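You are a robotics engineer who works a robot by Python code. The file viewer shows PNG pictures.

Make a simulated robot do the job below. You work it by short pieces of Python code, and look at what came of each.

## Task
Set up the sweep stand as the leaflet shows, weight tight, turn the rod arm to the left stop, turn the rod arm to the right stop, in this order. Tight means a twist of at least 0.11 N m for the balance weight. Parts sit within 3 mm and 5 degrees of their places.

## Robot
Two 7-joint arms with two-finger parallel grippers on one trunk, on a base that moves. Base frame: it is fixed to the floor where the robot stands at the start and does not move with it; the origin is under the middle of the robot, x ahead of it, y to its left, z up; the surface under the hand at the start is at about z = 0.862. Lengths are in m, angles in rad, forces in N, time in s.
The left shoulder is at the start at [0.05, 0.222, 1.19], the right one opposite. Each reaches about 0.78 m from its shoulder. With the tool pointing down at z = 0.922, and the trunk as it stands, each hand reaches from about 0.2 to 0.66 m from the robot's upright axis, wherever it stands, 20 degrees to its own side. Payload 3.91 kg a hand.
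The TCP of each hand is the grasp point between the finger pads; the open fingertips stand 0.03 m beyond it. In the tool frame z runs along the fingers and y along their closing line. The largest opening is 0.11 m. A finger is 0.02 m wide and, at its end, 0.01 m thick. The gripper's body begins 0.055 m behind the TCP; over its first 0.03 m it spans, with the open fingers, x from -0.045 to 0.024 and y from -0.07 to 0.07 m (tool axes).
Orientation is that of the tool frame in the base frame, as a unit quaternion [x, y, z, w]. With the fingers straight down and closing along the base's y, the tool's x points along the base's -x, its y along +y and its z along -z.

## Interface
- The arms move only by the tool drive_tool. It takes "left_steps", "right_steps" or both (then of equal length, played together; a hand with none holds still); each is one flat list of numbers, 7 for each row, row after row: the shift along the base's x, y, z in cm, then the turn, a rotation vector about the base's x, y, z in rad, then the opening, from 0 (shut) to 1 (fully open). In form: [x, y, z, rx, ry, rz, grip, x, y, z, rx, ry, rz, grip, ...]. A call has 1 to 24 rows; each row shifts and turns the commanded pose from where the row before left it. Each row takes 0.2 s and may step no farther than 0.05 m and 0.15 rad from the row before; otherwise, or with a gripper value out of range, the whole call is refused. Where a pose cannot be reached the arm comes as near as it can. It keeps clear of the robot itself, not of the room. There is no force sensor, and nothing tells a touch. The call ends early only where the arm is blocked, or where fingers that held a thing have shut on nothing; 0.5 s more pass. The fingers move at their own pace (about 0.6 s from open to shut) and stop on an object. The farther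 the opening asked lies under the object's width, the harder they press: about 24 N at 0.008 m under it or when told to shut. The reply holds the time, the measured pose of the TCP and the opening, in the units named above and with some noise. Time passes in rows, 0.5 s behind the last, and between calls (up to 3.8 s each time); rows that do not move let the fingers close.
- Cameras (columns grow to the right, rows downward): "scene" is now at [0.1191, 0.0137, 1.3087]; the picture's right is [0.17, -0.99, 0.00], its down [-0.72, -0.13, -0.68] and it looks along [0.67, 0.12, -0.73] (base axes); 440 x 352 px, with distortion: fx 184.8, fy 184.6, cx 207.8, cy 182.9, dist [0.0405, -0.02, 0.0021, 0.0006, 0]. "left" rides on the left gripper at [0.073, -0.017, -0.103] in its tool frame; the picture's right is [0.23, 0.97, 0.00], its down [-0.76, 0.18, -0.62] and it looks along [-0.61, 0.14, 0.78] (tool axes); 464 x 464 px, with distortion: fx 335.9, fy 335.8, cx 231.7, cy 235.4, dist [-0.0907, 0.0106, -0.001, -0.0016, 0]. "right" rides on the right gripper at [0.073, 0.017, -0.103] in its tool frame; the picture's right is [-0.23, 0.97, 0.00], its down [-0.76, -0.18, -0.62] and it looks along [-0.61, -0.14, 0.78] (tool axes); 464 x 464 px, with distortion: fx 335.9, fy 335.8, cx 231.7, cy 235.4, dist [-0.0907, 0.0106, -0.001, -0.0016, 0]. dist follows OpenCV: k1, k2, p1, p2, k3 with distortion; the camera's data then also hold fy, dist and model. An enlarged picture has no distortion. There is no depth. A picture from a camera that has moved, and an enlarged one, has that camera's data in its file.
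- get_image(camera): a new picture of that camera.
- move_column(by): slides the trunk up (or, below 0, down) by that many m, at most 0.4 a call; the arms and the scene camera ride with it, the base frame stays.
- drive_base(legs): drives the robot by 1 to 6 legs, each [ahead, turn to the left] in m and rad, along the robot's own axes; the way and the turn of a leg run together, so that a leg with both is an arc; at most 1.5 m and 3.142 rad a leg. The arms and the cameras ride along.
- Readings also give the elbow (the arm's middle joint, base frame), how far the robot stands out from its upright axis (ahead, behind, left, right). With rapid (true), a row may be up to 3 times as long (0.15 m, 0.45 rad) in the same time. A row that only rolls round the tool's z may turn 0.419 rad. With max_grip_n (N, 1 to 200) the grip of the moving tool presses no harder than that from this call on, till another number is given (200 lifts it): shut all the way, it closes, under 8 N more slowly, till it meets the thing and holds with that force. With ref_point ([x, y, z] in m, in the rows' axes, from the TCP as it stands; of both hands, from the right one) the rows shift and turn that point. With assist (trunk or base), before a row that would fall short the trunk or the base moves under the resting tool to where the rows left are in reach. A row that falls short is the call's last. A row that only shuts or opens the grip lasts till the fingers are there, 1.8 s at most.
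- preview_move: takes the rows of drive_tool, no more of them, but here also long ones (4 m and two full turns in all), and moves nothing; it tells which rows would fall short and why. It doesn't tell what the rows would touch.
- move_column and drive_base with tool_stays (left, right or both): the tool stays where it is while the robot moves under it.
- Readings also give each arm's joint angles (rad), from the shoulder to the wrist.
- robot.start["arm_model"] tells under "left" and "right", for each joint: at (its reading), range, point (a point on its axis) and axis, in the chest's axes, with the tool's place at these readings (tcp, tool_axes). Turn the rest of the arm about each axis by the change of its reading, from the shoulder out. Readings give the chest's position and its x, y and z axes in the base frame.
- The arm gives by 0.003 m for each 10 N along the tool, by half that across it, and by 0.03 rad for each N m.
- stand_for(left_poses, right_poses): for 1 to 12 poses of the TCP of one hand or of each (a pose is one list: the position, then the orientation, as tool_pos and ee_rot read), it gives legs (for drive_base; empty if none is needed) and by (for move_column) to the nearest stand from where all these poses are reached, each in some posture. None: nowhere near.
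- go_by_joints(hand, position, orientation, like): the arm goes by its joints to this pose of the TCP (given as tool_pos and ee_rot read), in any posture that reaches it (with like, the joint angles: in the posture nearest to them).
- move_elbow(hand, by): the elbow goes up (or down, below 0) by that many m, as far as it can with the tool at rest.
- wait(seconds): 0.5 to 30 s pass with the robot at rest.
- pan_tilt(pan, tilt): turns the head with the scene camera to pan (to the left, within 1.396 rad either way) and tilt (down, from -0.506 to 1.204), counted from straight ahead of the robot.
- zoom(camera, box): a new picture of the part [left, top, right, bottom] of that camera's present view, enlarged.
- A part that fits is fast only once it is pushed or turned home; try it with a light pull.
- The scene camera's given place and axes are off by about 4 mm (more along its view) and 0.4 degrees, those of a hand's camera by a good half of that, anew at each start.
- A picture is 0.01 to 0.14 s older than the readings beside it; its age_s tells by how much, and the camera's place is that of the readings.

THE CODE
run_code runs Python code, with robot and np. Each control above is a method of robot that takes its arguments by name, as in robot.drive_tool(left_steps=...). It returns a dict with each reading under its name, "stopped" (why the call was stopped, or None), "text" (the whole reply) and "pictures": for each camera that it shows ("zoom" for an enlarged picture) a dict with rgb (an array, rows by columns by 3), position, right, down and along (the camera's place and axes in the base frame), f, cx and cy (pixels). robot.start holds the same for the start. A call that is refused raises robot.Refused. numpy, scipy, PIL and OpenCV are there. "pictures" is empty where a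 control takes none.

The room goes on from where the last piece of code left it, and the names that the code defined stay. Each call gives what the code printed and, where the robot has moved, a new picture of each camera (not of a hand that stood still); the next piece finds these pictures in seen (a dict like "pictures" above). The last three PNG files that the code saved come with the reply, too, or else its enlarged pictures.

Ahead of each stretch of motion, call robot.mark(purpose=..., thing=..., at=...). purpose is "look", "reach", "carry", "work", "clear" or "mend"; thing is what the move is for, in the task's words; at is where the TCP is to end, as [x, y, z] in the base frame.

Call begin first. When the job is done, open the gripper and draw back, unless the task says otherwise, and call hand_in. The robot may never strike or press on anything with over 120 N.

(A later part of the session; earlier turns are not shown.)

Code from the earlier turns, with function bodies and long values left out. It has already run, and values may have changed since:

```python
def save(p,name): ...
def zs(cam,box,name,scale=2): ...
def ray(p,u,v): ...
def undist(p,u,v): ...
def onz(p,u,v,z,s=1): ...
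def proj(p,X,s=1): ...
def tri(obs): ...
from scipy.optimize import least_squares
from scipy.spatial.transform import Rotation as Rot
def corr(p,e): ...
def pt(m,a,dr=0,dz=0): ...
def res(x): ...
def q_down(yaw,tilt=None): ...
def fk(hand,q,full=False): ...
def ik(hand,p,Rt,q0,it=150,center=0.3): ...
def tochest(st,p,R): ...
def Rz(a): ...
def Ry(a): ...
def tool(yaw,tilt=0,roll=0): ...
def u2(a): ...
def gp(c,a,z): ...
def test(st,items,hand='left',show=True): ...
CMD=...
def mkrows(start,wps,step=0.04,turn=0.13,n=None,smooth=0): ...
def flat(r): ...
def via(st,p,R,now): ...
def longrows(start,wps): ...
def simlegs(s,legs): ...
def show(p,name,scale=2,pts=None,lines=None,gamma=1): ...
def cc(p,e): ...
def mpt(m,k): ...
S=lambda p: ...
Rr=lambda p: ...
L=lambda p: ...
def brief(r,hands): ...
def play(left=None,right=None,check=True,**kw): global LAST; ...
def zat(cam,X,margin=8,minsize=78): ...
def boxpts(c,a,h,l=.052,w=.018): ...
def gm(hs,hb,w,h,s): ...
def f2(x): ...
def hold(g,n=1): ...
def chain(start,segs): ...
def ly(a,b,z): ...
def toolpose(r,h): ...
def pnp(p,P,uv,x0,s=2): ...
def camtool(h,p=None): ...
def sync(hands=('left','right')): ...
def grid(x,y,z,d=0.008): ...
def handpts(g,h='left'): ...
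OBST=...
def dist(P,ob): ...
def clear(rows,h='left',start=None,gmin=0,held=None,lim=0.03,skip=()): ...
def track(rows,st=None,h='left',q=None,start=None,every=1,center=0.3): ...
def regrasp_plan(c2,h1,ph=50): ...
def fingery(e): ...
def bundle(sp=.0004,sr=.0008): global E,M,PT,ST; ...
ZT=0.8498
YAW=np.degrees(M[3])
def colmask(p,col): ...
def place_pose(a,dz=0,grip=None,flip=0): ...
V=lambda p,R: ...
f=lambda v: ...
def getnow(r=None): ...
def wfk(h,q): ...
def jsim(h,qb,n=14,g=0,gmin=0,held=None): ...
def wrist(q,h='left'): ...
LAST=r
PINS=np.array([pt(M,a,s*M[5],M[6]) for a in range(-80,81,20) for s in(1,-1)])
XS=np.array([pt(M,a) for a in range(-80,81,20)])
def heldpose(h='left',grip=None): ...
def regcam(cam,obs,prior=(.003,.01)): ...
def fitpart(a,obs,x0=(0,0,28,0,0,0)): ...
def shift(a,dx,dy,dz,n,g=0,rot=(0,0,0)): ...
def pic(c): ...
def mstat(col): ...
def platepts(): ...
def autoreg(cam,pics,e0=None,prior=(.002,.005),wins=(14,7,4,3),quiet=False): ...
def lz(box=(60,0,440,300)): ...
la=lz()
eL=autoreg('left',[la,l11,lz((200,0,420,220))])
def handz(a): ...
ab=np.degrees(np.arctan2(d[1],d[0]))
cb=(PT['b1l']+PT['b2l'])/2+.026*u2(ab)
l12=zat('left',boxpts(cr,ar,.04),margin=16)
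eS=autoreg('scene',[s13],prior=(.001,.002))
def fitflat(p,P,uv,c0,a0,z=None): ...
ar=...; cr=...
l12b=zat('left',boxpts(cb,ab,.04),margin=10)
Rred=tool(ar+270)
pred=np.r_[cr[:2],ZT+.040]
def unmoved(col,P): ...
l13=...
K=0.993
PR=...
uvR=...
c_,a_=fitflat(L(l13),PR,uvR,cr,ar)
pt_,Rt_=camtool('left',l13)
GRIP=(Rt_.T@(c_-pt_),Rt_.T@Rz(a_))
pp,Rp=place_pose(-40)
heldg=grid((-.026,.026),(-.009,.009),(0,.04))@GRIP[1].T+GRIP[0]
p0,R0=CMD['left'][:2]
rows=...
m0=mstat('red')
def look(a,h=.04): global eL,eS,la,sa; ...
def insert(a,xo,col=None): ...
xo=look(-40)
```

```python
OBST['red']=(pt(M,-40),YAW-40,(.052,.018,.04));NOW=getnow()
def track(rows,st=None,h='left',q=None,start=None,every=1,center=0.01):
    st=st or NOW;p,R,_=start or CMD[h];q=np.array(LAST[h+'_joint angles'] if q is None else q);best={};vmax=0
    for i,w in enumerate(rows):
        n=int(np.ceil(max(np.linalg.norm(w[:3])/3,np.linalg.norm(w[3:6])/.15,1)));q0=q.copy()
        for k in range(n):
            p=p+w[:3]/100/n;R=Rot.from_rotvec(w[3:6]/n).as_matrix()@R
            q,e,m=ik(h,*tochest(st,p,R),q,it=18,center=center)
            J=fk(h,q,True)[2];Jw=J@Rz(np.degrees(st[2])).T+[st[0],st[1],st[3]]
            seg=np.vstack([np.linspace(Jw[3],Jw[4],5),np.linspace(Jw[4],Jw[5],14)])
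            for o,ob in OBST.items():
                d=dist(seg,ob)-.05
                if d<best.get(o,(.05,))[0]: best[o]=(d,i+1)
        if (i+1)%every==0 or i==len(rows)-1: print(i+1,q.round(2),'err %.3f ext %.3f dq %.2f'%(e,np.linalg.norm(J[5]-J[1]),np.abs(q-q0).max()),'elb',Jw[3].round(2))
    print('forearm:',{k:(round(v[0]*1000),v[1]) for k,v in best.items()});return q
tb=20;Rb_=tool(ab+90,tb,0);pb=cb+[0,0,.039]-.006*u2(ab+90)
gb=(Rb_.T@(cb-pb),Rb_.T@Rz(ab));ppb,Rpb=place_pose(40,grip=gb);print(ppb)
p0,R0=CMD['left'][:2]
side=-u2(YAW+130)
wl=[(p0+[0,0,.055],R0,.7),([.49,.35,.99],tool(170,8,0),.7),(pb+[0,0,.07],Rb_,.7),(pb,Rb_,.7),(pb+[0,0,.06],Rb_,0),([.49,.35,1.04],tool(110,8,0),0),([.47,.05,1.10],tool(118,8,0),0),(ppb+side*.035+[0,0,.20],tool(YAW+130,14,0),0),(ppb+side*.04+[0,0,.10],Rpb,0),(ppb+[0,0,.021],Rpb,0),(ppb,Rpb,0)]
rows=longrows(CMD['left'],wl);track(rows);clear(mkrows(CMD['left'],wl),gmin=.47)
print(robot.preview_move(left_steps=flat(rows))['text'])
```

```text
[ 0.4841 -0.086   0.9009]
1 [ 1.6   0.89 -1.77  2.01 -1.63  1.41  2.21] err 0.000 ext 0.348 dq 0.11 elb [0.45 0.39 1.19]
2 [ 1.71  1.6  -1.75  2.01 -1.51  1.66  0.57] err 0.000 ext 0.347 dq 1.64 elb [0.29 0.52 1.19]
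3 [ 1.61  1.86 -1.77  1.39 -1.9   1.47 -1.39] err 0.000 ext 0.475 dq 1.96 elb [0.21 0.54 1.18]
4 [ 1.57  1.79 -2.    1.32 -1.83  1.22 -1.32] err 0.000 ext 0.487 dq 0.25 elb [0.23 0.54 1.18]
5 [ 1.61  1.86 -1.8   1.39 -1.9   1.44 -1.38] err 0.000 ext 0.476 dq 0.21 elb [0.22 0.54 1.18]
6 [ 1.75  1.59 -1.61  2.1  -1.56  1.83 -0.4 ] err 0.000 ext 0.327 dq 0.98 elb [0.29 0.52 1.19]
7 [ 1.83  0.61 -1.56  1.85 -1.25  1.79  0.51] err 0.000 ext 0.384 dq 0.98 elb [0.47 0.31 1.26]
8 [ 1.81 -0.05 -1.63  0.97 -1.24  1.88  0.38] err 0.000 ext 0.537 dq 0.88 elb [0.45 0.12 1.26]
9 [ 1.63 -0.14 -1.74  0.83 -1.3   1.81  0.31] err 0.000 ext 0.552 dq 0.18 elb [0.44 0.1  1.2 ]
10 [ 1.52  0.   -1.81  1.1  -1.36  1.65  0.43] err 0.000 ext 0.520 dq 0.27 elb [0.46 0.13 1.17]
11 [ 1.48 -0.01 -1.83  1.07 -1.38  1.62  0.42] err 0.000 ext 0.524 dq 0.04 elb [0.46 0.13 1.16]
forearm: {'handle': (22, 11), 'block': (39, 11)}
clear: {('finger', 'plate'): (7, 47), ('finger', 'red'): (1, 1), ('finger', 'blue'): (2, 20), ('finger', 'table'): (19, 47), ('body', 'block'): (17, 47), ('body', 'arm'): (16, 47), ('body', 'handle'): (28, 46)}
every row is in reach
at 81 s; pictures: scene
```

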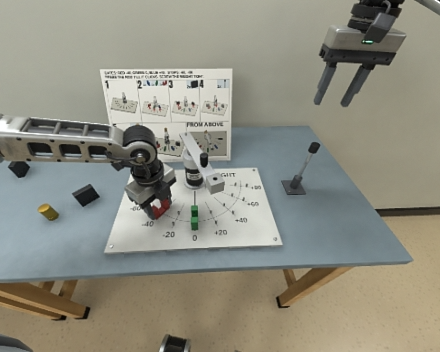

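```python
robot.mark(purpose='clear',thing='red gate',at=list(p0+[0,0,.05]))
rows=np.vstack([shift(-40,0,0,2.5,1),hold(.7),shift(-40,0,0,42,3,g=.7)])
r=play(rows)
cb=cb+[-.001,.001,0];pb=cb+[0,0,.039]-.006*u2(ab+90)
rows=mkrows(CMD['left'],[(p0+[-.005,.06,.08],tool(212),.7),([.49,.35,.99],tool(165,8,0),.7),(pb+[0,-.03,.08],Rb_,.72),(pb+[0,0,.065],Rb_,.72)],step=.036,smooth=1)
print(len(rows));clear(rows)
robot.mark(purpose='reach',thing='blue gate',at=list(pb))
r=play(rows)
l14=zat('left',boxpts(cb,ab,.04),margin=16);show(L(l14),'a.png',pts=boxpts(cb,ab,.04))
s14=zat('scene',boxpts(pt(M,-40),YAW-40,.04),minsize=73);eS=autoreg('scene',[s14],prior=(.001,.002));show(cc(s14,eS),'b.png',pts=boxpts(pt(M,-40),YAW-40,.04))
```

```text
t 82.5 stopped None chest [0.0647, 0.0509, 1.189]
left [0.5009 0.1097 0.9438] d(mm) [-0.7 -1.4  0.7] drot [0.002 0.    0.006] open 0.0767 q [ 1.597  0.883 -1.792  2.002 -1.642  1.382  2.225] elb [0.4464 0.3871 1.1885]
18
clear: {('finger', 'red'): (20, 1)}
t 86.6 stopped None chest [0.0647, 0.0509, 1.1892]
left [0.4728 0.6652 0.9542] d(mm) [-0.8 -1.2  0.5] drot [ 0.005  0.002 -0.001] open 0.0797 q [ 1.597  1.862 -1.775  1.4   -1.899  1.456 -1.377] elb [0.2153 0.5457 1.1822]
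scene autoreg [-0.     -0.001   0.0004 -0.0018 -0.0008 -0.0013] n 155 mad 0.19
at 87 s; pictures: scene, left, a.png, b.png
```

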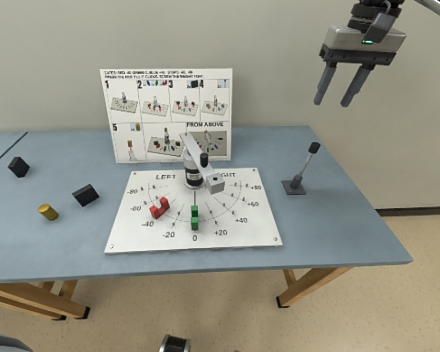

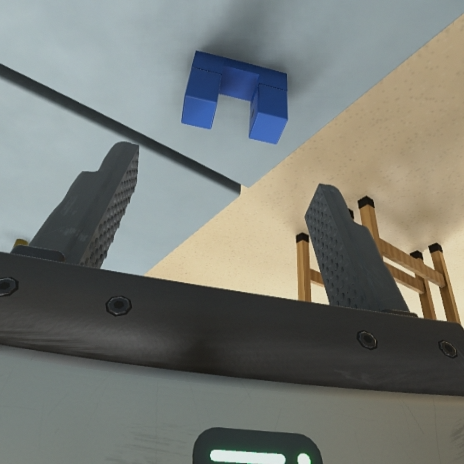

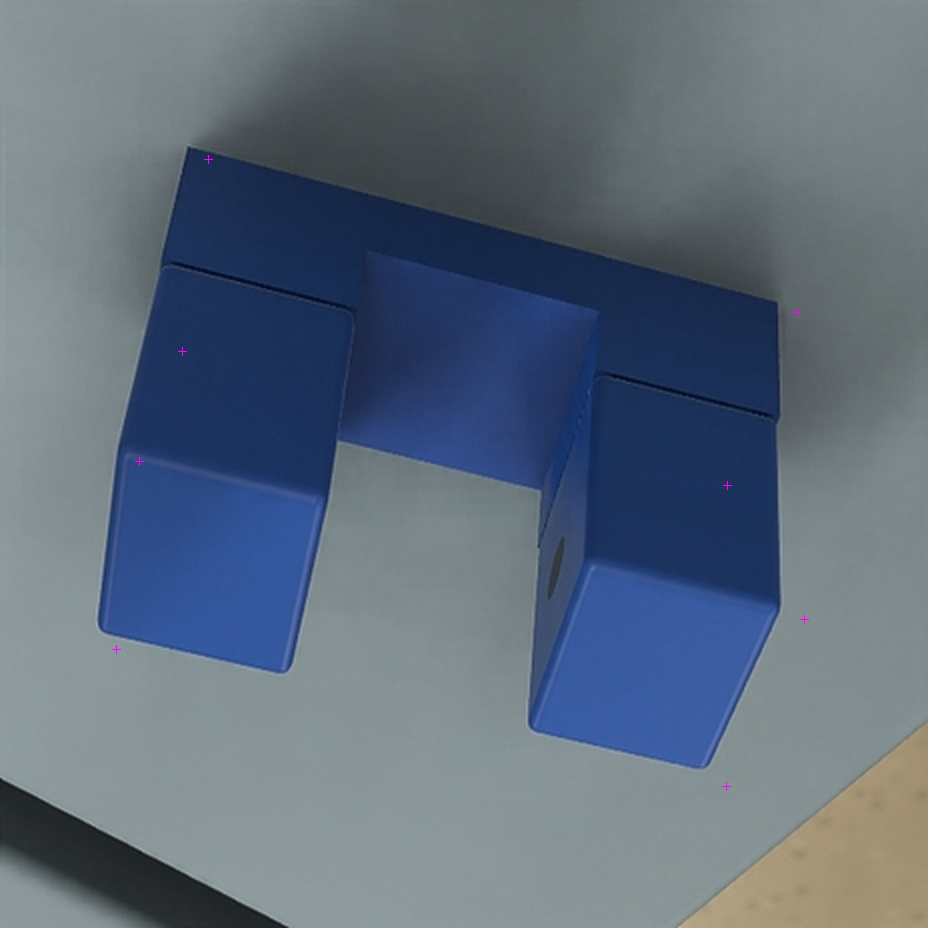

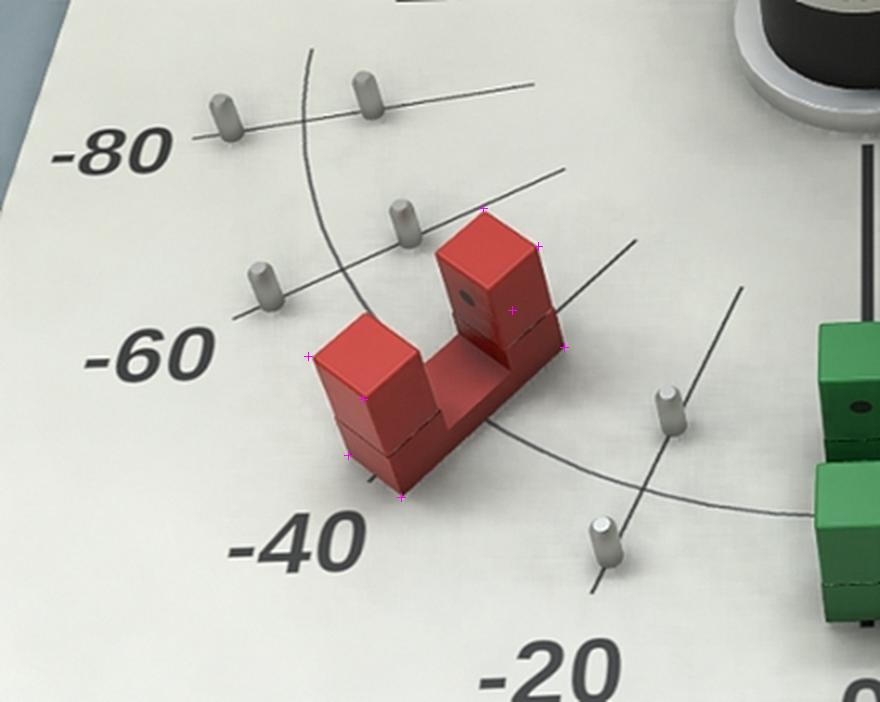

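```python
cb,ab2=fitflat(L(l14),PR,[(189,146),(778,302),(161,261),(780,419),(367,250),(599,310),(538,549),(541,490),(597,370),(356,311),(96,631),(707,771),(287,675),(526,729)],cb,ab+180);ab=ab2-180
Rb_=tool(ab+90,tb,0);pb=np.r_[cb[:2],ZT+.039]-.006*u2(ab+90)
sync(['left'])
rows=chain(CMD['left'],[([(pb+[0,0,.038],Rb_,.72)],dict(n=3)),([(pb,Rb_,.72)],dict(n=5))])
r=play(rows)
if unmoved('blue',boxpts(cb,ab,.04)):
    r=play(hold(0))
    l15=zat('left',boxpts(cb,ab,.04),margin=12);show(L(l15),'a.png',gamma=.7)
```

```text
fit [  0.474    0.6718   0.8503 195.8148] rms 1.55
t 88.4 stopped None chest [0.0649, 0.051, 1.1887]
left [0.4753 0.6658 0.8885] d(mm) [-0.3 -0.2 -0.3] drot [-0.004 -0.005  0.01 ] open 0.0797 q [ 1.576  1.789 -1.998  1.318 -1.824  1.22  -1.319] elb [0.2362 0.5411 1.1799]
bbox diff [ 6.5  3.6  1.1 -3.7]
t 89.4 stopped None chest [0.0647, 0.051, 1.1887]
left [0.4752 0.6657 0.8887] d(mm) [-0.4 -0.3 -0.1] drot [-0.004 -0.006 -0.   ] open 0.0516 q [ 1.574  1.791 -1.997  1.321 -1.826  1.218 -1.325] elb [0.2362 0.5411 1.1799]
at 89 s; pictures: scene, left, a.png
```

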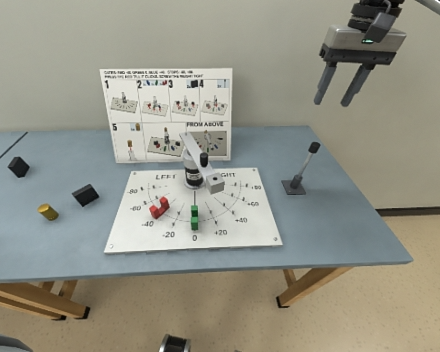

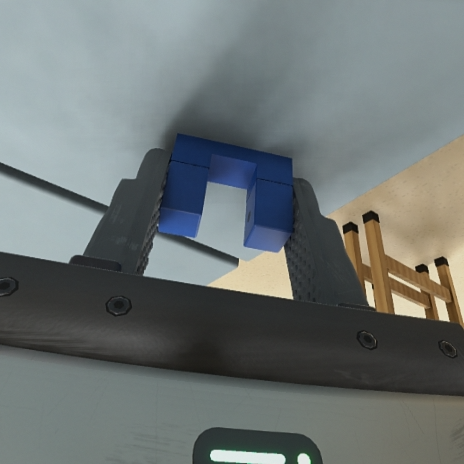

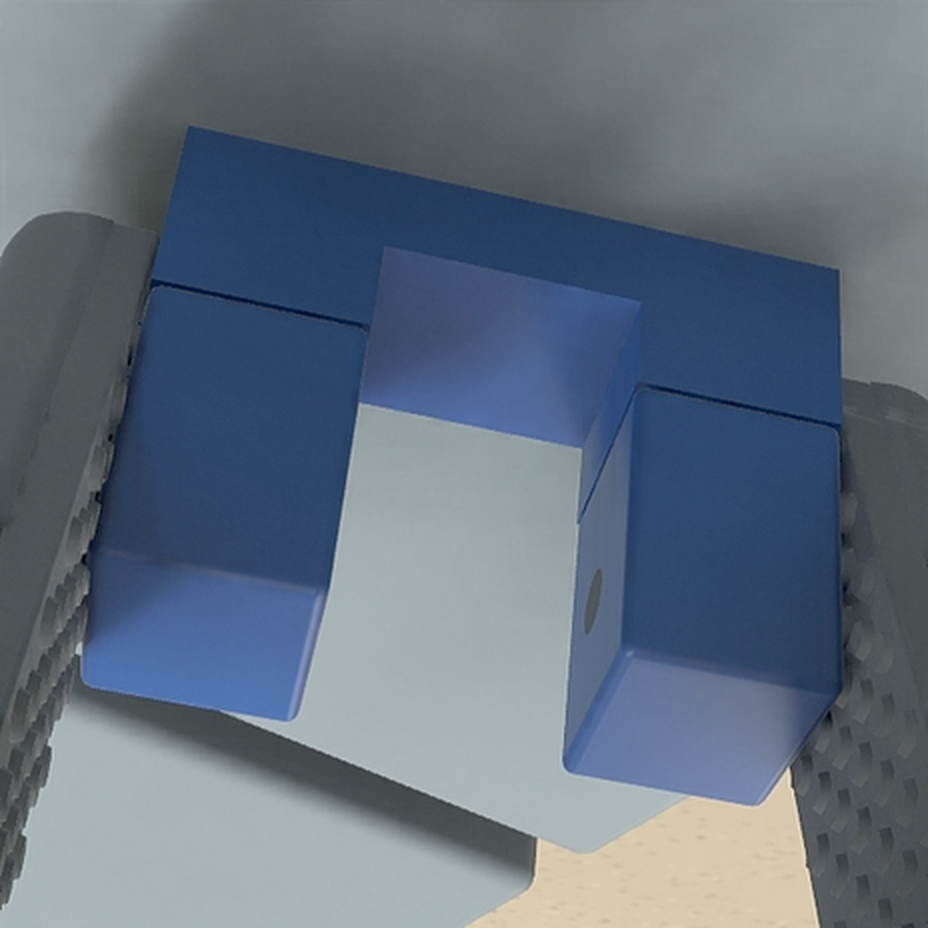

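```python
c_,a_=fitflat(L(l15),PR,[(189,125),(839,269),(150,278),(842,426),(384,246),(641,301),(578,524),(582,448),(637,382),(370,324),(77,684),(760,808),(292,724),(561,771)],cb,ab+180)
pt_,Rt_=camtool('left',l15);GRIP=(Rt_.T@(c_-pt_),Rt_.T@Rz(a_-180));print(GRIP)
del OBST['blue']
pp,Rp=place_pose(40);heldg=grid((-.026,.026),(-.009,.009),(0,.04))@GRIP[1].T+GRIP[0]
OBST['righthand']=([.556,-.308,1.12],-19,(.10,.15,.27));OBST['rightcam']=([.48,-.266,1.23],-19,(.07,.05,.08))
p0,R0=CMD['left'][:2]
rows=chain(CMD['left'],[([(p0+[0,-.004,.03],R0,0)],dict(n=2)),([(p0+[0.005,-.06,.085],R0,0),([.49,.35,1.05],tool(110,8,0),0),([.475,.10,1.105],tool(118,8,0),0),([.48,-.04,1.105],tool(122,10,0),0)],dict(step=.042,smooth=1))])
st2=[np.array([.48,-.04,1.105]),tool(122,10,0),0]
rows2=mkrows(st2,[(pp+side*.012+[0,0,.195],tool(YAW+130,11,0),0),(pp+side*.028+[0,0,.14],tool(YAW+130,15,0),0),(pp+side*.018+[0,0,.07],Rp,0)],step=.024,smooth=1)
allr=np.vstack([rows,rows2]);print(len(rows),len(rows2));clear(allr,gmin=.47,held=heldg,lim=.05);track(allr,every=4)
```

```text
fit [  0.4741   0.6723   0.8505 195.8544] rms 1.17
(array([0.0076, 0.0001, 0.0383]), array([[ 0.0007, -0.9415, -0.3371],
       [-1.    ,  0.0009, -0.0046],
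       [ 0.0046,  0.3371, -0.9415]]))
20 8
clear: {('finger', 'table'): (15, 1), ('held', 'table'): (8, 1), ('held', 'handle'): (30, 21), ('finger', 'handle'): (36, 21), ('held', 'block'): (42, 21), ('cam', 'righthand'): (2, 26), ('wrist', 'righthand'): (2, 28), ('finger', 'block'): (44, 27), ('held', 'arm'): (39, 28), ('finger', 'arm'): (36, 26), ('wrist', 'rightcam'): (36, 27), ('body', 'handle'): (37, 28), ('body', 'block'): (35, 28), ('body', 'arm'): (41, 28)}
4 [ 1.62  1.87 -1.73  1.63 -1.92  1.59 -1.19] err 0.000 ext 0.431 dq 0.12 elb [0.21 0.54 1.18]
8 [ 1.71  1.76 -1.62  1.98 -1.71  1.82 -0.72] err 0.000 ext 0.354 dq 0.13 elb [0.24 0.54 1.18]
12 [ 1.78  1.4  -1.56  2.13 -1.44  1.87 -0.12] err 0.000 ext 0.319 dq 0.16 elb [0.34 0.5  1.2 ]
16 [ 1.83  0.86 -1.54  1.99 -1.27  1.83  0.39] err 0.000 ext 0.352 dq 0.14 elb [0.44 0.38 1.24]
20 [ 1.83  0.29 -1.58  1.5  -1.23  1.8   0.55] err 0.000 ext 0.456 dq 0.16 elb [0.47 0.22 1.26]
24 [ 1.75  0.03 -1.66  1.13 -1.27  1.79  0.45] err 0.000 ext 0.516 dq 0.07 elb [0.46 0.14 1.24]
28 [ 1.59 -0.04 -1.76  1.02 -1.32  1.74  0.4 ] err 0.000 ext 0.530 dq 0.04 elb [0.45 0.12 1.19]
forearm: {'righthand': (17, 28)}
at 89 s; pictures: none, as the robot has not moved
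```

```python
def setright():
    p,R=CMD['right'][:2];a=np.degrees(np.arctan2(-R[1,0],-R[0,0]))
    OBST['rfingers']=(p-[0,0,.03],a,(.024,.08,.09));OBST['righthand']=(p+[0,0,.055]+.01*u2(a),a,(.07,.14,.055));OBST['rwrist']=(p+[0,0,.105],a,(.11,.11,.14))
    OBST['rightcam']=(p+R@[.08,.017,-.088],a,(.06,.045,.065))
setright();clear(allr,gmin=.47,held=heldg,lim=.06,skip=[k for k in OBST if k[0]!='r']);track(allr,every=40)
```

```text
clear: {('cam', 'righthand'): (20, 23), ('cam', 'rwrist'): (59, 22), ('cam', 'rfingers'): (36, 26), ('wrist', 'rwrist'): (28, 25), ('wrist', 'righthand'): (23, 27), ('wrist', 'rightcam'): (37, 26), ('wrist', 'rfingers'): (49, 28)}
28 [ 1.59 -0.04 -1.76  1.02 -1.32  1.74  0.4 ] err 0.000 ext 0.530 dq 0.04 elb [0.45 0.12 1.19]
forearm: {'righthand': (36, 26), 'rwrist': (45, 25)}
at 89 s; pictures: none, as the robot has not moved
```

```python
rr=mkrows(CMD['right'],[([.535,-.37,1.15],CMD['right'][1],.42)],n=len(rows))
robot.mark(purpose='carry',thing='blue gate',at=list(pp))
m0=mstat('blue')
r=play(rows,rr);setright()
r=play(rows2);print(m0,mstat('blue'))
sa=zs('scene',[150,100,300,230],'a.png')
```

```text
t 94.0 stopped None chest [0.0662, 0.0548, 1.1885]
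left [ 0.4804 -0.0386  1.1036] d(mm) [ 0.4  1.4 -1.4] drot [-0.002 -0.007  0.002] open 0.0516 q [ 1.878  0.288 -1.642  1.506 -1.194  1.758  0.538] elb [0.4665 0.2197 1.2768]
right [ 0.536  -0.3697  1.1482] d(mm) [ 1.   0.3 -1.8] drot [-0.001  0.001  0.001] open 0.0458 q [ 1.864  0.456 -1.614  0.827 -1.431  1.812 -2.752] elb [ 0.2566 -0.3654  1.2661]
t 96.1 stopped None chest [0.0661, 0.0544, 1.1886]
left [ 0.4933 -0.1002  0.9701] d(mm) [-0.7  0.5 -0.3] drot [-0.005 -0.006 -0.   ] open 0.0516 q [ 1.613 -0.04  -1.794  1.033 -1.295  1.712  0.4  ] elb [0.4536 0.1217 1.1961]
[ 227.9123  188.5208 9695.    ] [ 229.0089  188.5994 8995.    ]
at 96 s; pictures: scene, right, left, a.png
```

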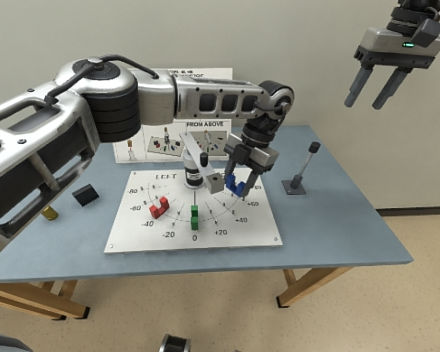

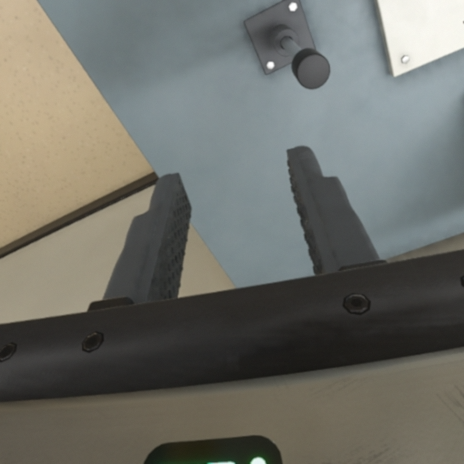

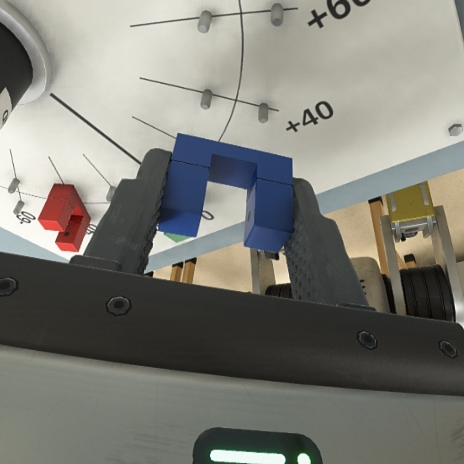

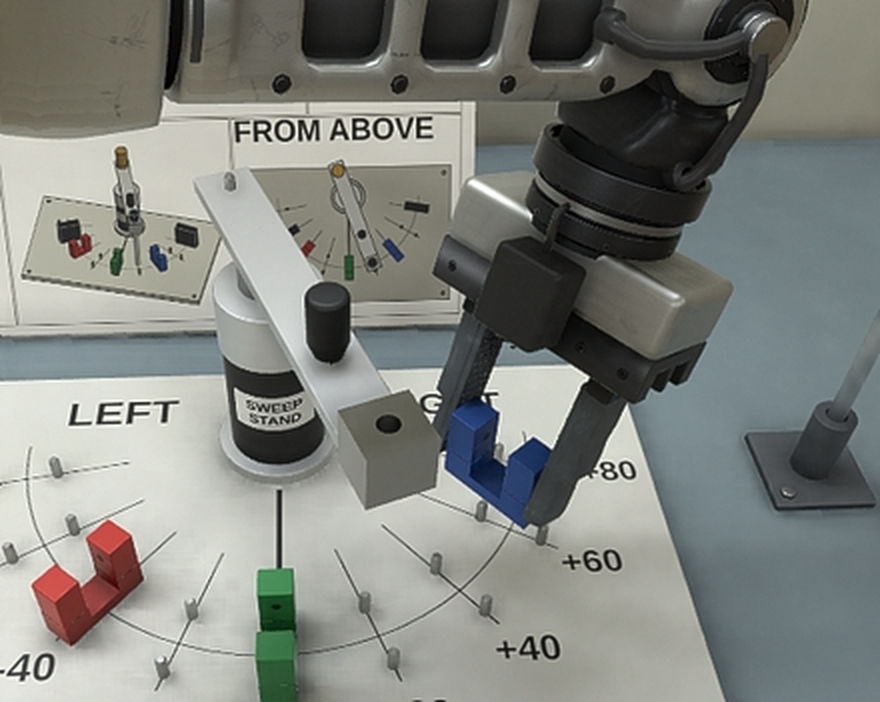

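```python
rows=mkrows(CMD['left'],[(pp+side*.006+[0,0,.036],Rp,0),(pp+[0,0,.020],Rp,0)],n=5);clear(rows,gmin=.47,held=heldg)
r=play(rows);xo=look(40)
```

```text
clear: {('body', 'block'): (12, 5), ('body', 'arm'): (12, 5), ('body', 'handle'): (25, 5), ('held', 'plate'): (20, 5), ('finger', 'plate'): (27, 5)}
t 97.5 stopped None chest [0.0661, 0.0544, 1.1886]
left [ 0.4836 -0.086   0.9202] d(mm) [-0.3 -0.2 -0.2] drot [-0.004 -0.009  0.001] open 0.0516 q [ 1.536  0.007 -1.841  1.126 -1.346  1.616  0.447] elb [0.4604 0.1315 1.173 ]
left autoreg [-0.0008  0.0014 -0.0009  0.0029  0.004   0.0032] n 336 mad 0.19
offset [-0.01 -0.36 21.49  0.16 -0.08 -0.75]
scene autoreg [-0.0003 -0.0006  0.     -0.0008  0.0002 -0.    ] n 113 mad 0.12
at 98 s; pictures: scene, left, a.png, b.png
```

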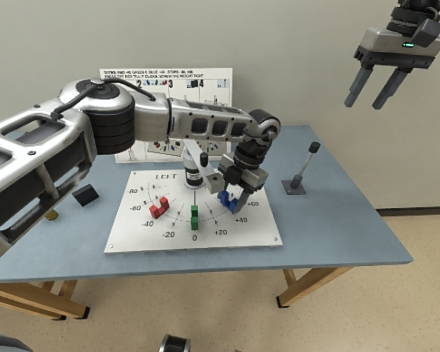

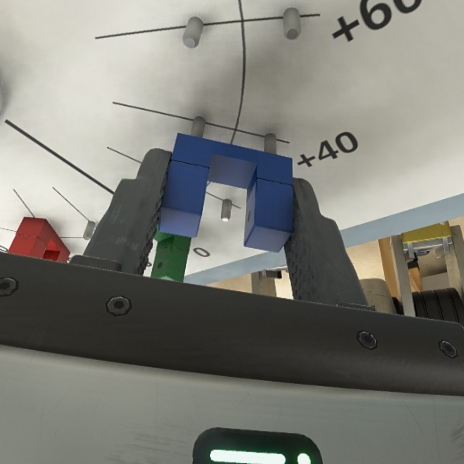

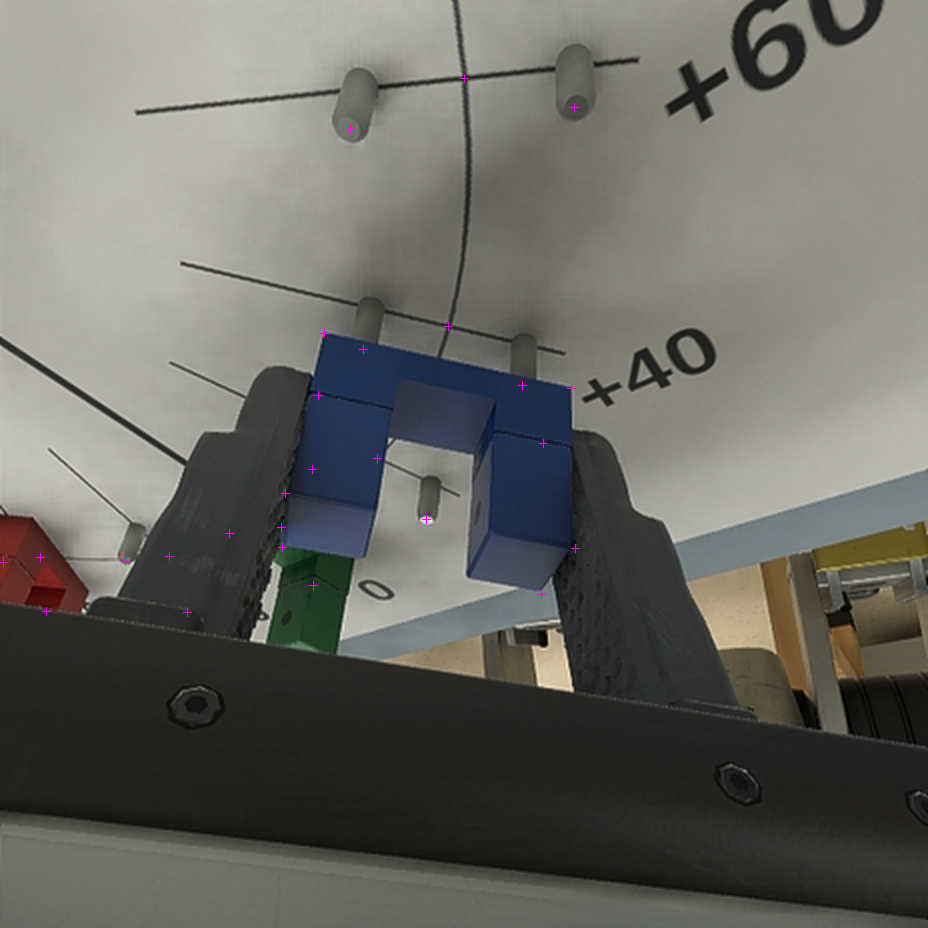

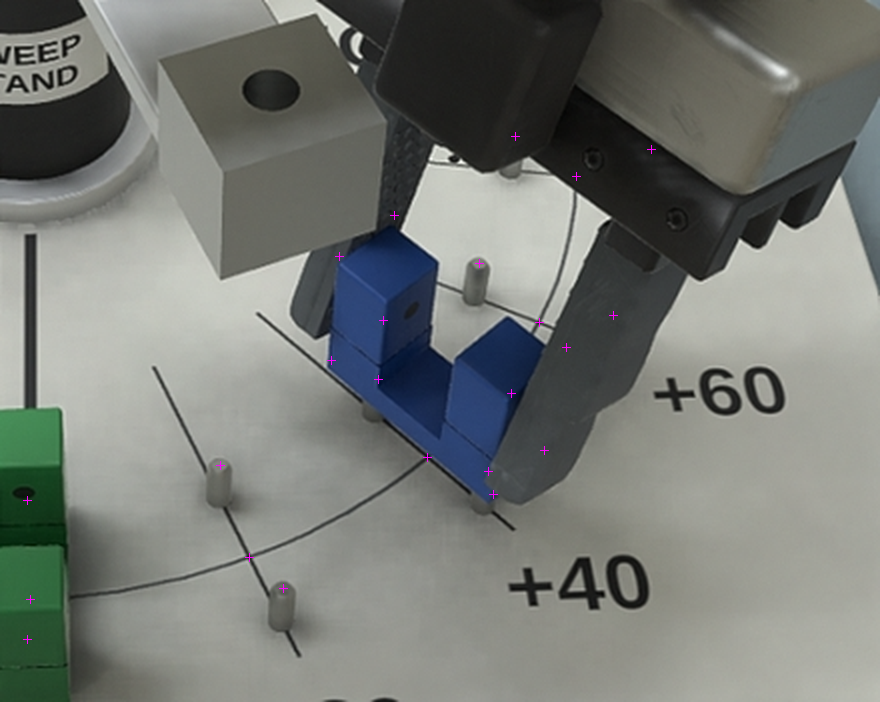

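```python
def inhand(q,pic0):
    "the zoom pic0, taken with the part in hand, placed at the registered camera q"
    p=dict(pic0)
    for k in('position','right','down','along'): p[k]=q[k]
    return p
uvB=[(189,125),(839,269),(150,278),(842,426),(384,246),(641,301),(578,524),(582,448),(637,382),(370,324),(77,684),(760,808),(292,724),(561,771)]
oL=(inhand(cc(la,eL),l15),(PR/K*[-1,-1,1])[:10],uvB[:10])
oS=(cc(sa,eS),[(26,9,0),(26,9,16),(25.6,8.6,39.6),(25.6,-8.6,39.6),(10.4,-8.6,39.6),(10.4,8.6,39.6),(-10.4,8.6,39.6),(-10.4,-8.6,39.6),(10,9,8),(-10,9,8),(10,-9,8),(-26,9,0)],[(328,366),(331,328),(338,264),(393,224),(440,260),(386,302),(453,364),(509,317),(378,388),(440,440),(428,346),(490,502)])
fitpart(40,[oL]);xo=fitpart(40,[oL,oS,oS])
p=robot.zoom(camera='left',box=[150,115,310,275])['pictures']['zoom'];show(cc(p,eL),'a.png',gamma=.7,pts=(Rot.from_euler('ZYX',xo[3:],degrees=True).apply(oL[1])+xo[:3])/1000@Rz(YAW+40).T+pt(M,40))
```

```text
part [-0.2   0.4  20.65  0.38  0.11 -1.02] rms 0.68 sd [0.05 0.14 0.14 0.16 0.16 0.21]
part [-0.21  0.9  20.12 -0.03 -0.4  -1.1 ] rms 1.52 sd [0.03 0.06 0.04 0.09 0.09 0.14]
at 98 s; pictures: a.png
```

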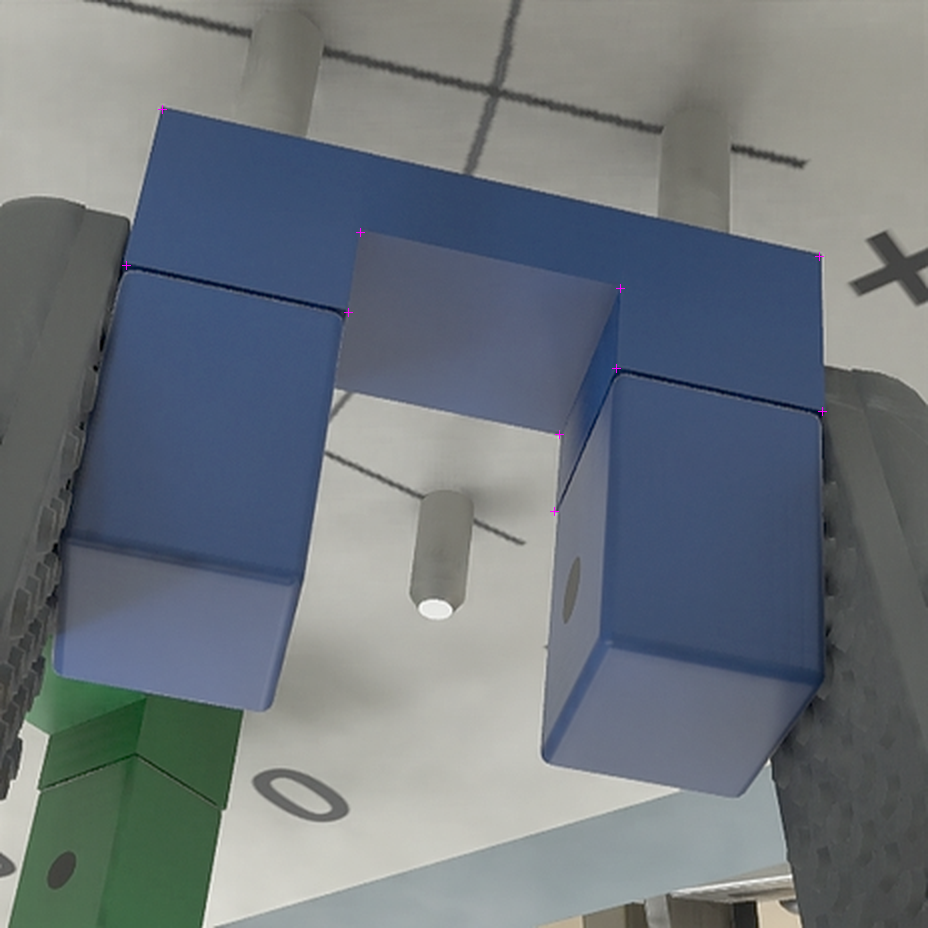

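```python
def insert(a,xo,col=None,press=3):
    m0=mstat(col) if col else np.zeros(3)
    rot=-np.array([xo[5],xo[4],xo[3]]);rot[np.abs(rot)<.45]=0
    arm=1000*Rz(YAW+a).T@(CMD['left'][1]@GRIP[0]);d=-np.cross(np.radians(rot),arm)
    rows=np.vstack([shift(a,d[0]-xo[0],d[1]-xo[1],d[2]-(xo[2]-16.5),2,rot=rot),shift(a,0,0,-7.5,3)])
    z0=LAST['left_tool_pos'][2]-CMD['left'][0][2]
    r=play(rows);m1=mstat(col) if col else m0
    if r['left_tool_pos'][2]-CMD['left'][0][2]-z0<0.0023 and np.abs(m1-m0)[:2].max()<3:
        r=play(shift(a,0,0,-9-press,4));print(m0,mstat(col) if col else '');return True
    print('JAM?',m0,m1);return False
robot.mark(purpose='work',thing='blue gate',at=list(pp))
insert(40,np.array([-.2,.55,20.6,0,0,-.9]),'blue');xo=look(40)
```

```text
t 98.8 stopped None chest [0.0662, 0.0543, 1.1886]
left [ 0.4841 -0.0863  0.9085] d(mm) [-0.6  0.3 -0.3] drot [-0.001 -0.006  0.   ] open 0.0516 q [ 1.508 -0.017 -1.854  1.072 -1.349  1.62   0.419] elb [0.4594 0.1306 1.1642]
t 99.8 stopped None chest [0.0657, 0.0524, 1.1876]
left [ 0.4835 -0.0867  0.9009] d(mm) [-1.2 -0.1  4.1] drot [-0.004 -0.006  0.   ] open 0.0516 q [ 1.492 -0.024 -1.861  1.056 -1.358  1.609  0.41 ] elb [0.4542 0.1246 1.1598]
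[ 227.9253  182.8558 7247.    ] [ 227.6848  182.5392 7357.    ]
left autoreg [-0.0007  0.0012  0.0001  0.0064  0.0013  0.0003] n 253 mad 0.32
offset [ 0.13 -1.27  1.55  0.06 -0.05  0.21]
scene autoreg [-0.0002 -0.0004  0.     -0.0003  0.0002 -0.0002] n 103 mad 0.12
at 100 s; pictures: scene, left, a.png, b.png
```

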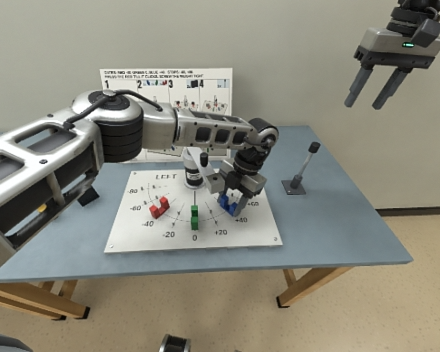

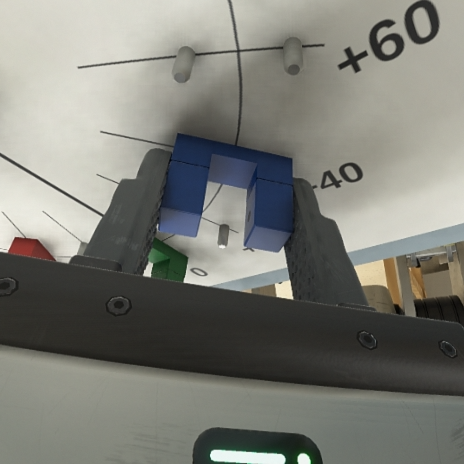

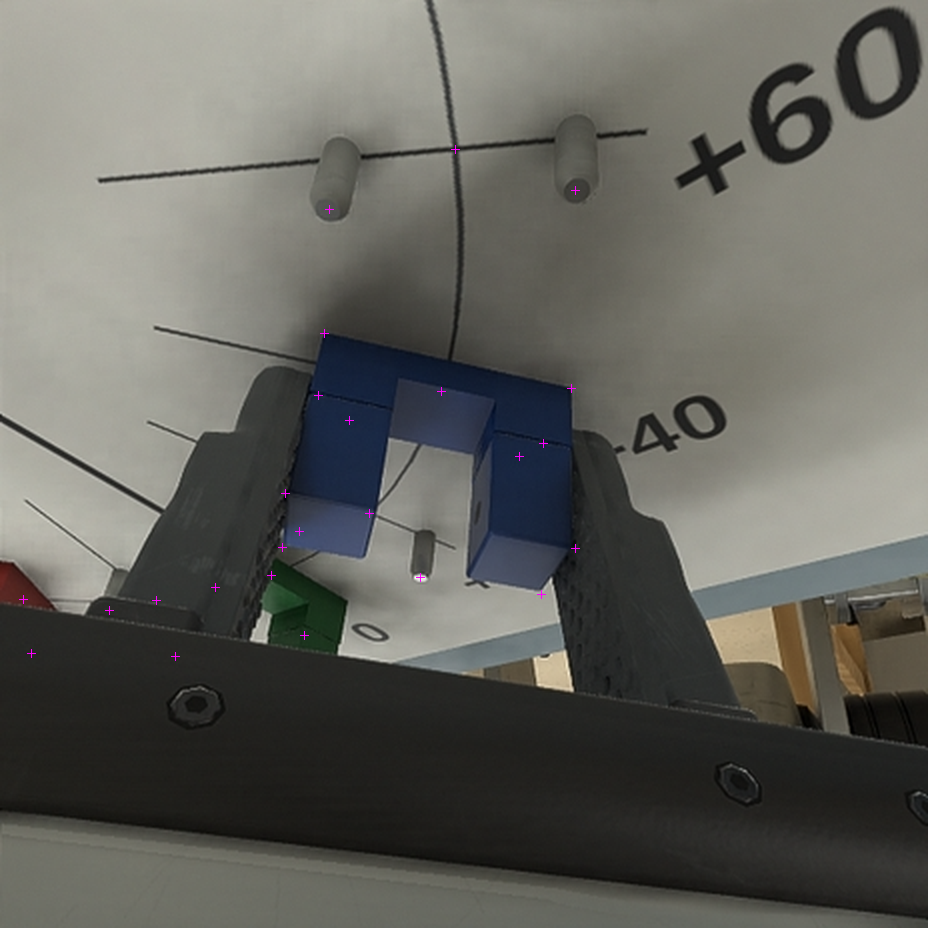

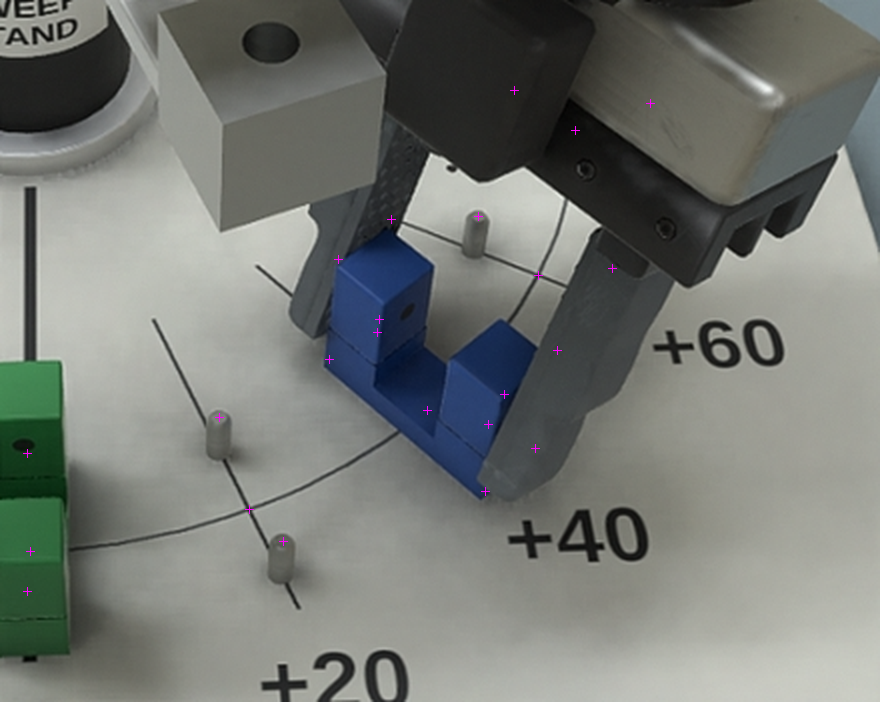

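```python
p0,R0=CMD['left'][:2]
robot.mark(purpose='clear',thing='blue gate',at=list(pp+side*.02+[0,0,.06]))
rows=np.vstack([shift(40,0,0,3,1),hold(.68),shift(40,0,-12,45,4,g=.68)]);clear(rows,gmin=.68)
r=play(rows)
OBST['blue']=(pt(M,40),YAW+40,(.052,.018,.04));NOW=getnow()
d=PT['s1b']-PT['s1a'];a1=np.degrees(np.arctan2(d[1],d[0]));c1=(PT['s1a']+PT['s1b'])/2+.009*u2(a1+90);c1[2]=ZT;print(c1,a1)
R1=tool(a1+270);p1=c1+[0,0,.048]
rowsA=mkrows(CMD['left'],[(pp+side*.028+[0,0,.12],tool(YAW+130,15,0),.68),(pp+side*.012+[0,0,.19],tool(YAW+135,9,0),.68),([.49,-.03,1.105],tool(140,5,0),.68),([.53,.12,1.10],tool(172,0,0),.7),(p1+[-.01,-.04,.12],tool(212),.72),(p1+[0,0,.065],R1,.72)],step=.034,smooth=1)
print(len(rowsA));clear(rowsA,lim=.04);track(rowsA,every=5)
robot.mark(purpose='reach',thing='right stop',at=list(p1))
r=play(rowsA)
l16=zat('left',boxpts(c1,a1,.05),margin=16);show(L(l16),'a.png',pts=boxpts(c1,a1,.05),gamma=.55)
s16=zat('scene',boxpts(pt(M,40),YAW+40,.04),minsize=73);eS=autoreg('scene',[s16],prior=(.001,.002));show(cc(s16,eS),'b.png',pts=np.vstack([boxpts(pt(M,40),YAW+40,.04),PT['hole']]))
```

```text
clear: {('finger', 'table'): (16, 1), ('finger', 'plate'): (4, 1), ('body', 'arm'): (19, 4), ('body', 'block'): (19, 4)}
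t 102.0 stopped None chest [0.0649, 0.0526, 1.1879]
left [ 0.4908 -0.0945  0.9446] d(mm) [-0.6  2.1 -0.2] drot [-0.004 -0.006  0.   ] open 0.0745 q [ 1.564 -0.042 -1.817  1.028 -1.316  1.688  0.396] elb [0.4549 0.1225 1.1804]
[0.587  0.3265 0.8498] -51.25760984335198
19
clear: {('finger', 'arm'): (31, 3), ('finger', 'blue'): (32, 1), ('body', 'arm'): (34, 1), ('body', 'block'): (29, 1), ('body', 'handle'): (35, 1), ('finger', 'handle'): (22, 5), ('finger', 'stop1'): (35, 19)}
5 [ 1.85  0.19 -1.66  1.36 -1.22  1.71  0.65] err 0.000 ext 0.481 dq 0.12 elb [0.47 0.19 1.27]
10 [ 1.95  0.76 -1.71  1.81 -1.26  1.64  1.09] err 0.000 ext 0.393 dq 0.11 elb [0.45 0.36 1.27]
15 [ 1.92  1.18 -1.84  1.86 -1.43  1.59  1.32] err 0.000 ext 0.381 dq 0.07 elb [0.39 0.46 1.23]
19 [ 1.79  1.35 -1.95  1.72 -1.55  1.41  1.36] err 0.000 ext 0.413 dq 0.07 elb [0.35 0.49 1.2 ]
forearm: {}
t 106.2 stopped None chest [0.0655, 0.0522, 1.1892]
left [0.5869 0.3271 0.9617] d(mm) [-0.1  0.6 -1.1] drot [ 0.004 -0.005  0.003] open 0.0777 q [ 1.73   1.354 -1.88   1.723 -1.567  1.41   1.367] elb [0.356  0.4927 1.1978]
scene autoreg [-0.0007 -0.0009 -0.0004 -0.0013  0.0005 -0.0003] n 179 mad 0.19
at 106 s; pictures: scene, left, a.png, b.png
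```

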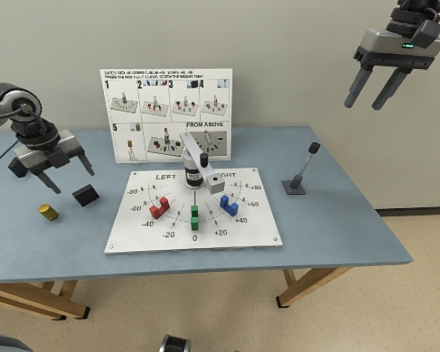

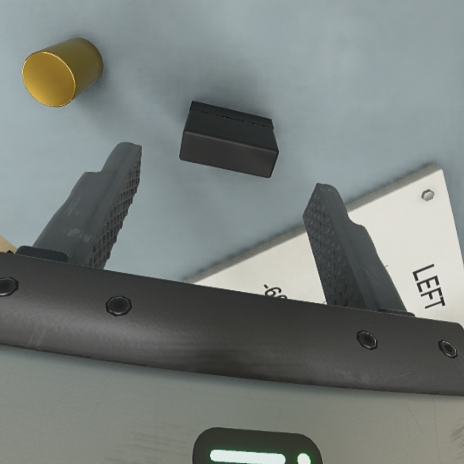

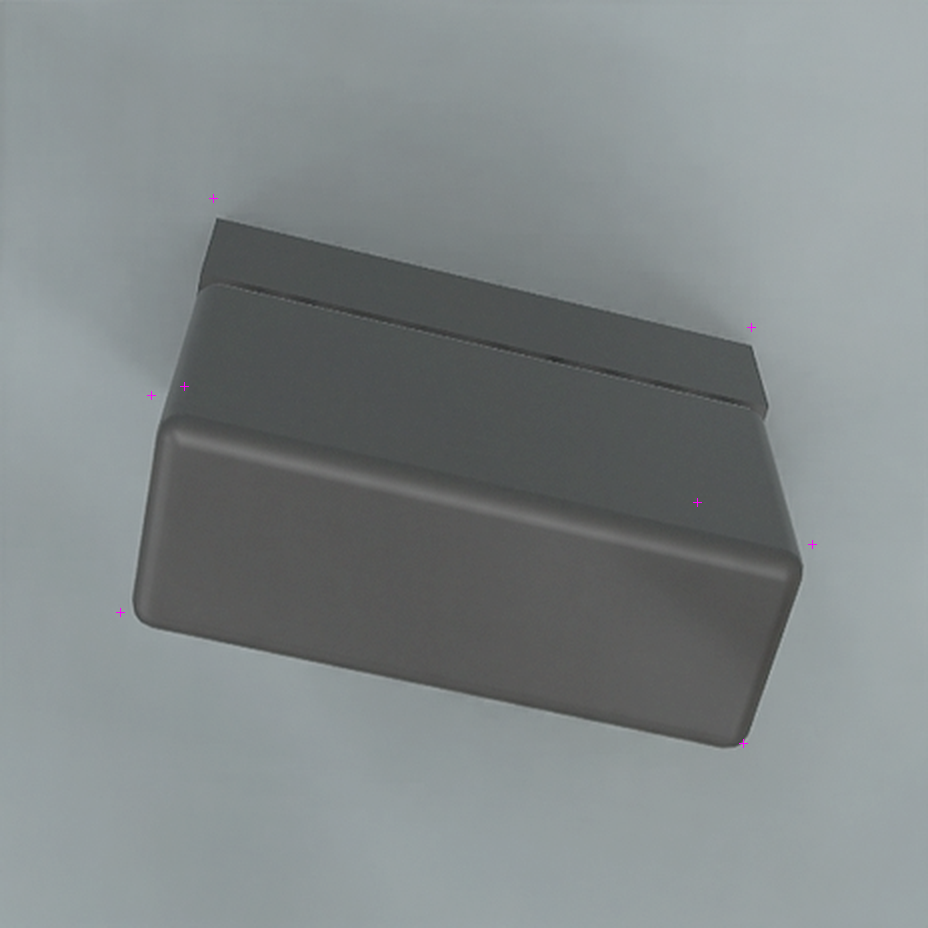

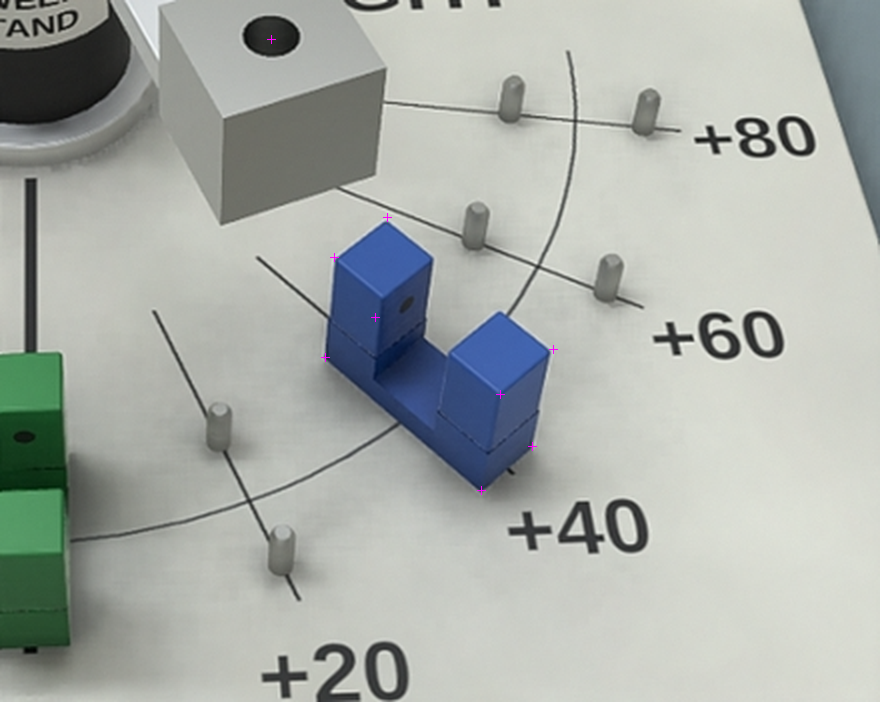

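```python
K=1.0
PS=np.array([(-26,9,0),(26,9,0),(-26,9,16),(26,9,16)],float)
c1n,a1n=fitflat(L(l16),PS,[(217,217),(752,346),(199,277),(769,407)],c1,a1,z=True)
c1=(c1+2*c1n)/3;a1=(a1+a1n)/2
l16w=zs('left',[5,15,125,135],'b.png')
R1=tool(a1+270);p1=np.r_[c1[:2],ZT+.047]
sync(['left'])
rows=np.vstack([chain(CMD['left'],[([(p1+[0,0,.038],R1,.72)],dict(n=3)),([(p1,R1,.72)],dict(n=5))]),hold(.72,2),hold(0)])
r=play(rows)
l17=zat('left',boxpts(c1,a1,.05),margin=12);show(L(l17),'a.png',gamma=.55)
s17=zat('scene',boxpts(c1,a1,.05),minsize=73);show(S(s17),'c.png',gamma=.55,pts=boxpts(c1,a1,.05))
```

```text
fit [  0.5861   0.3249   0.8499 -51.1705] rms 1.15
t 109.1 stopped None chest [0.0655, 0.0523, 1.1887]
left [0.587  0.3262 0.8972] d(mm) [0.6 0.7 0.4] drot [-0.002  0.006  0.   ] open 0.0514 q [ 1.639  1.299 -1.991  1.667 -1.583  1.216  1.368] elb [0.3699 0.4825 1.1895]
at 109 s; pictures: scene, left, b.png, a.png, c.png
```

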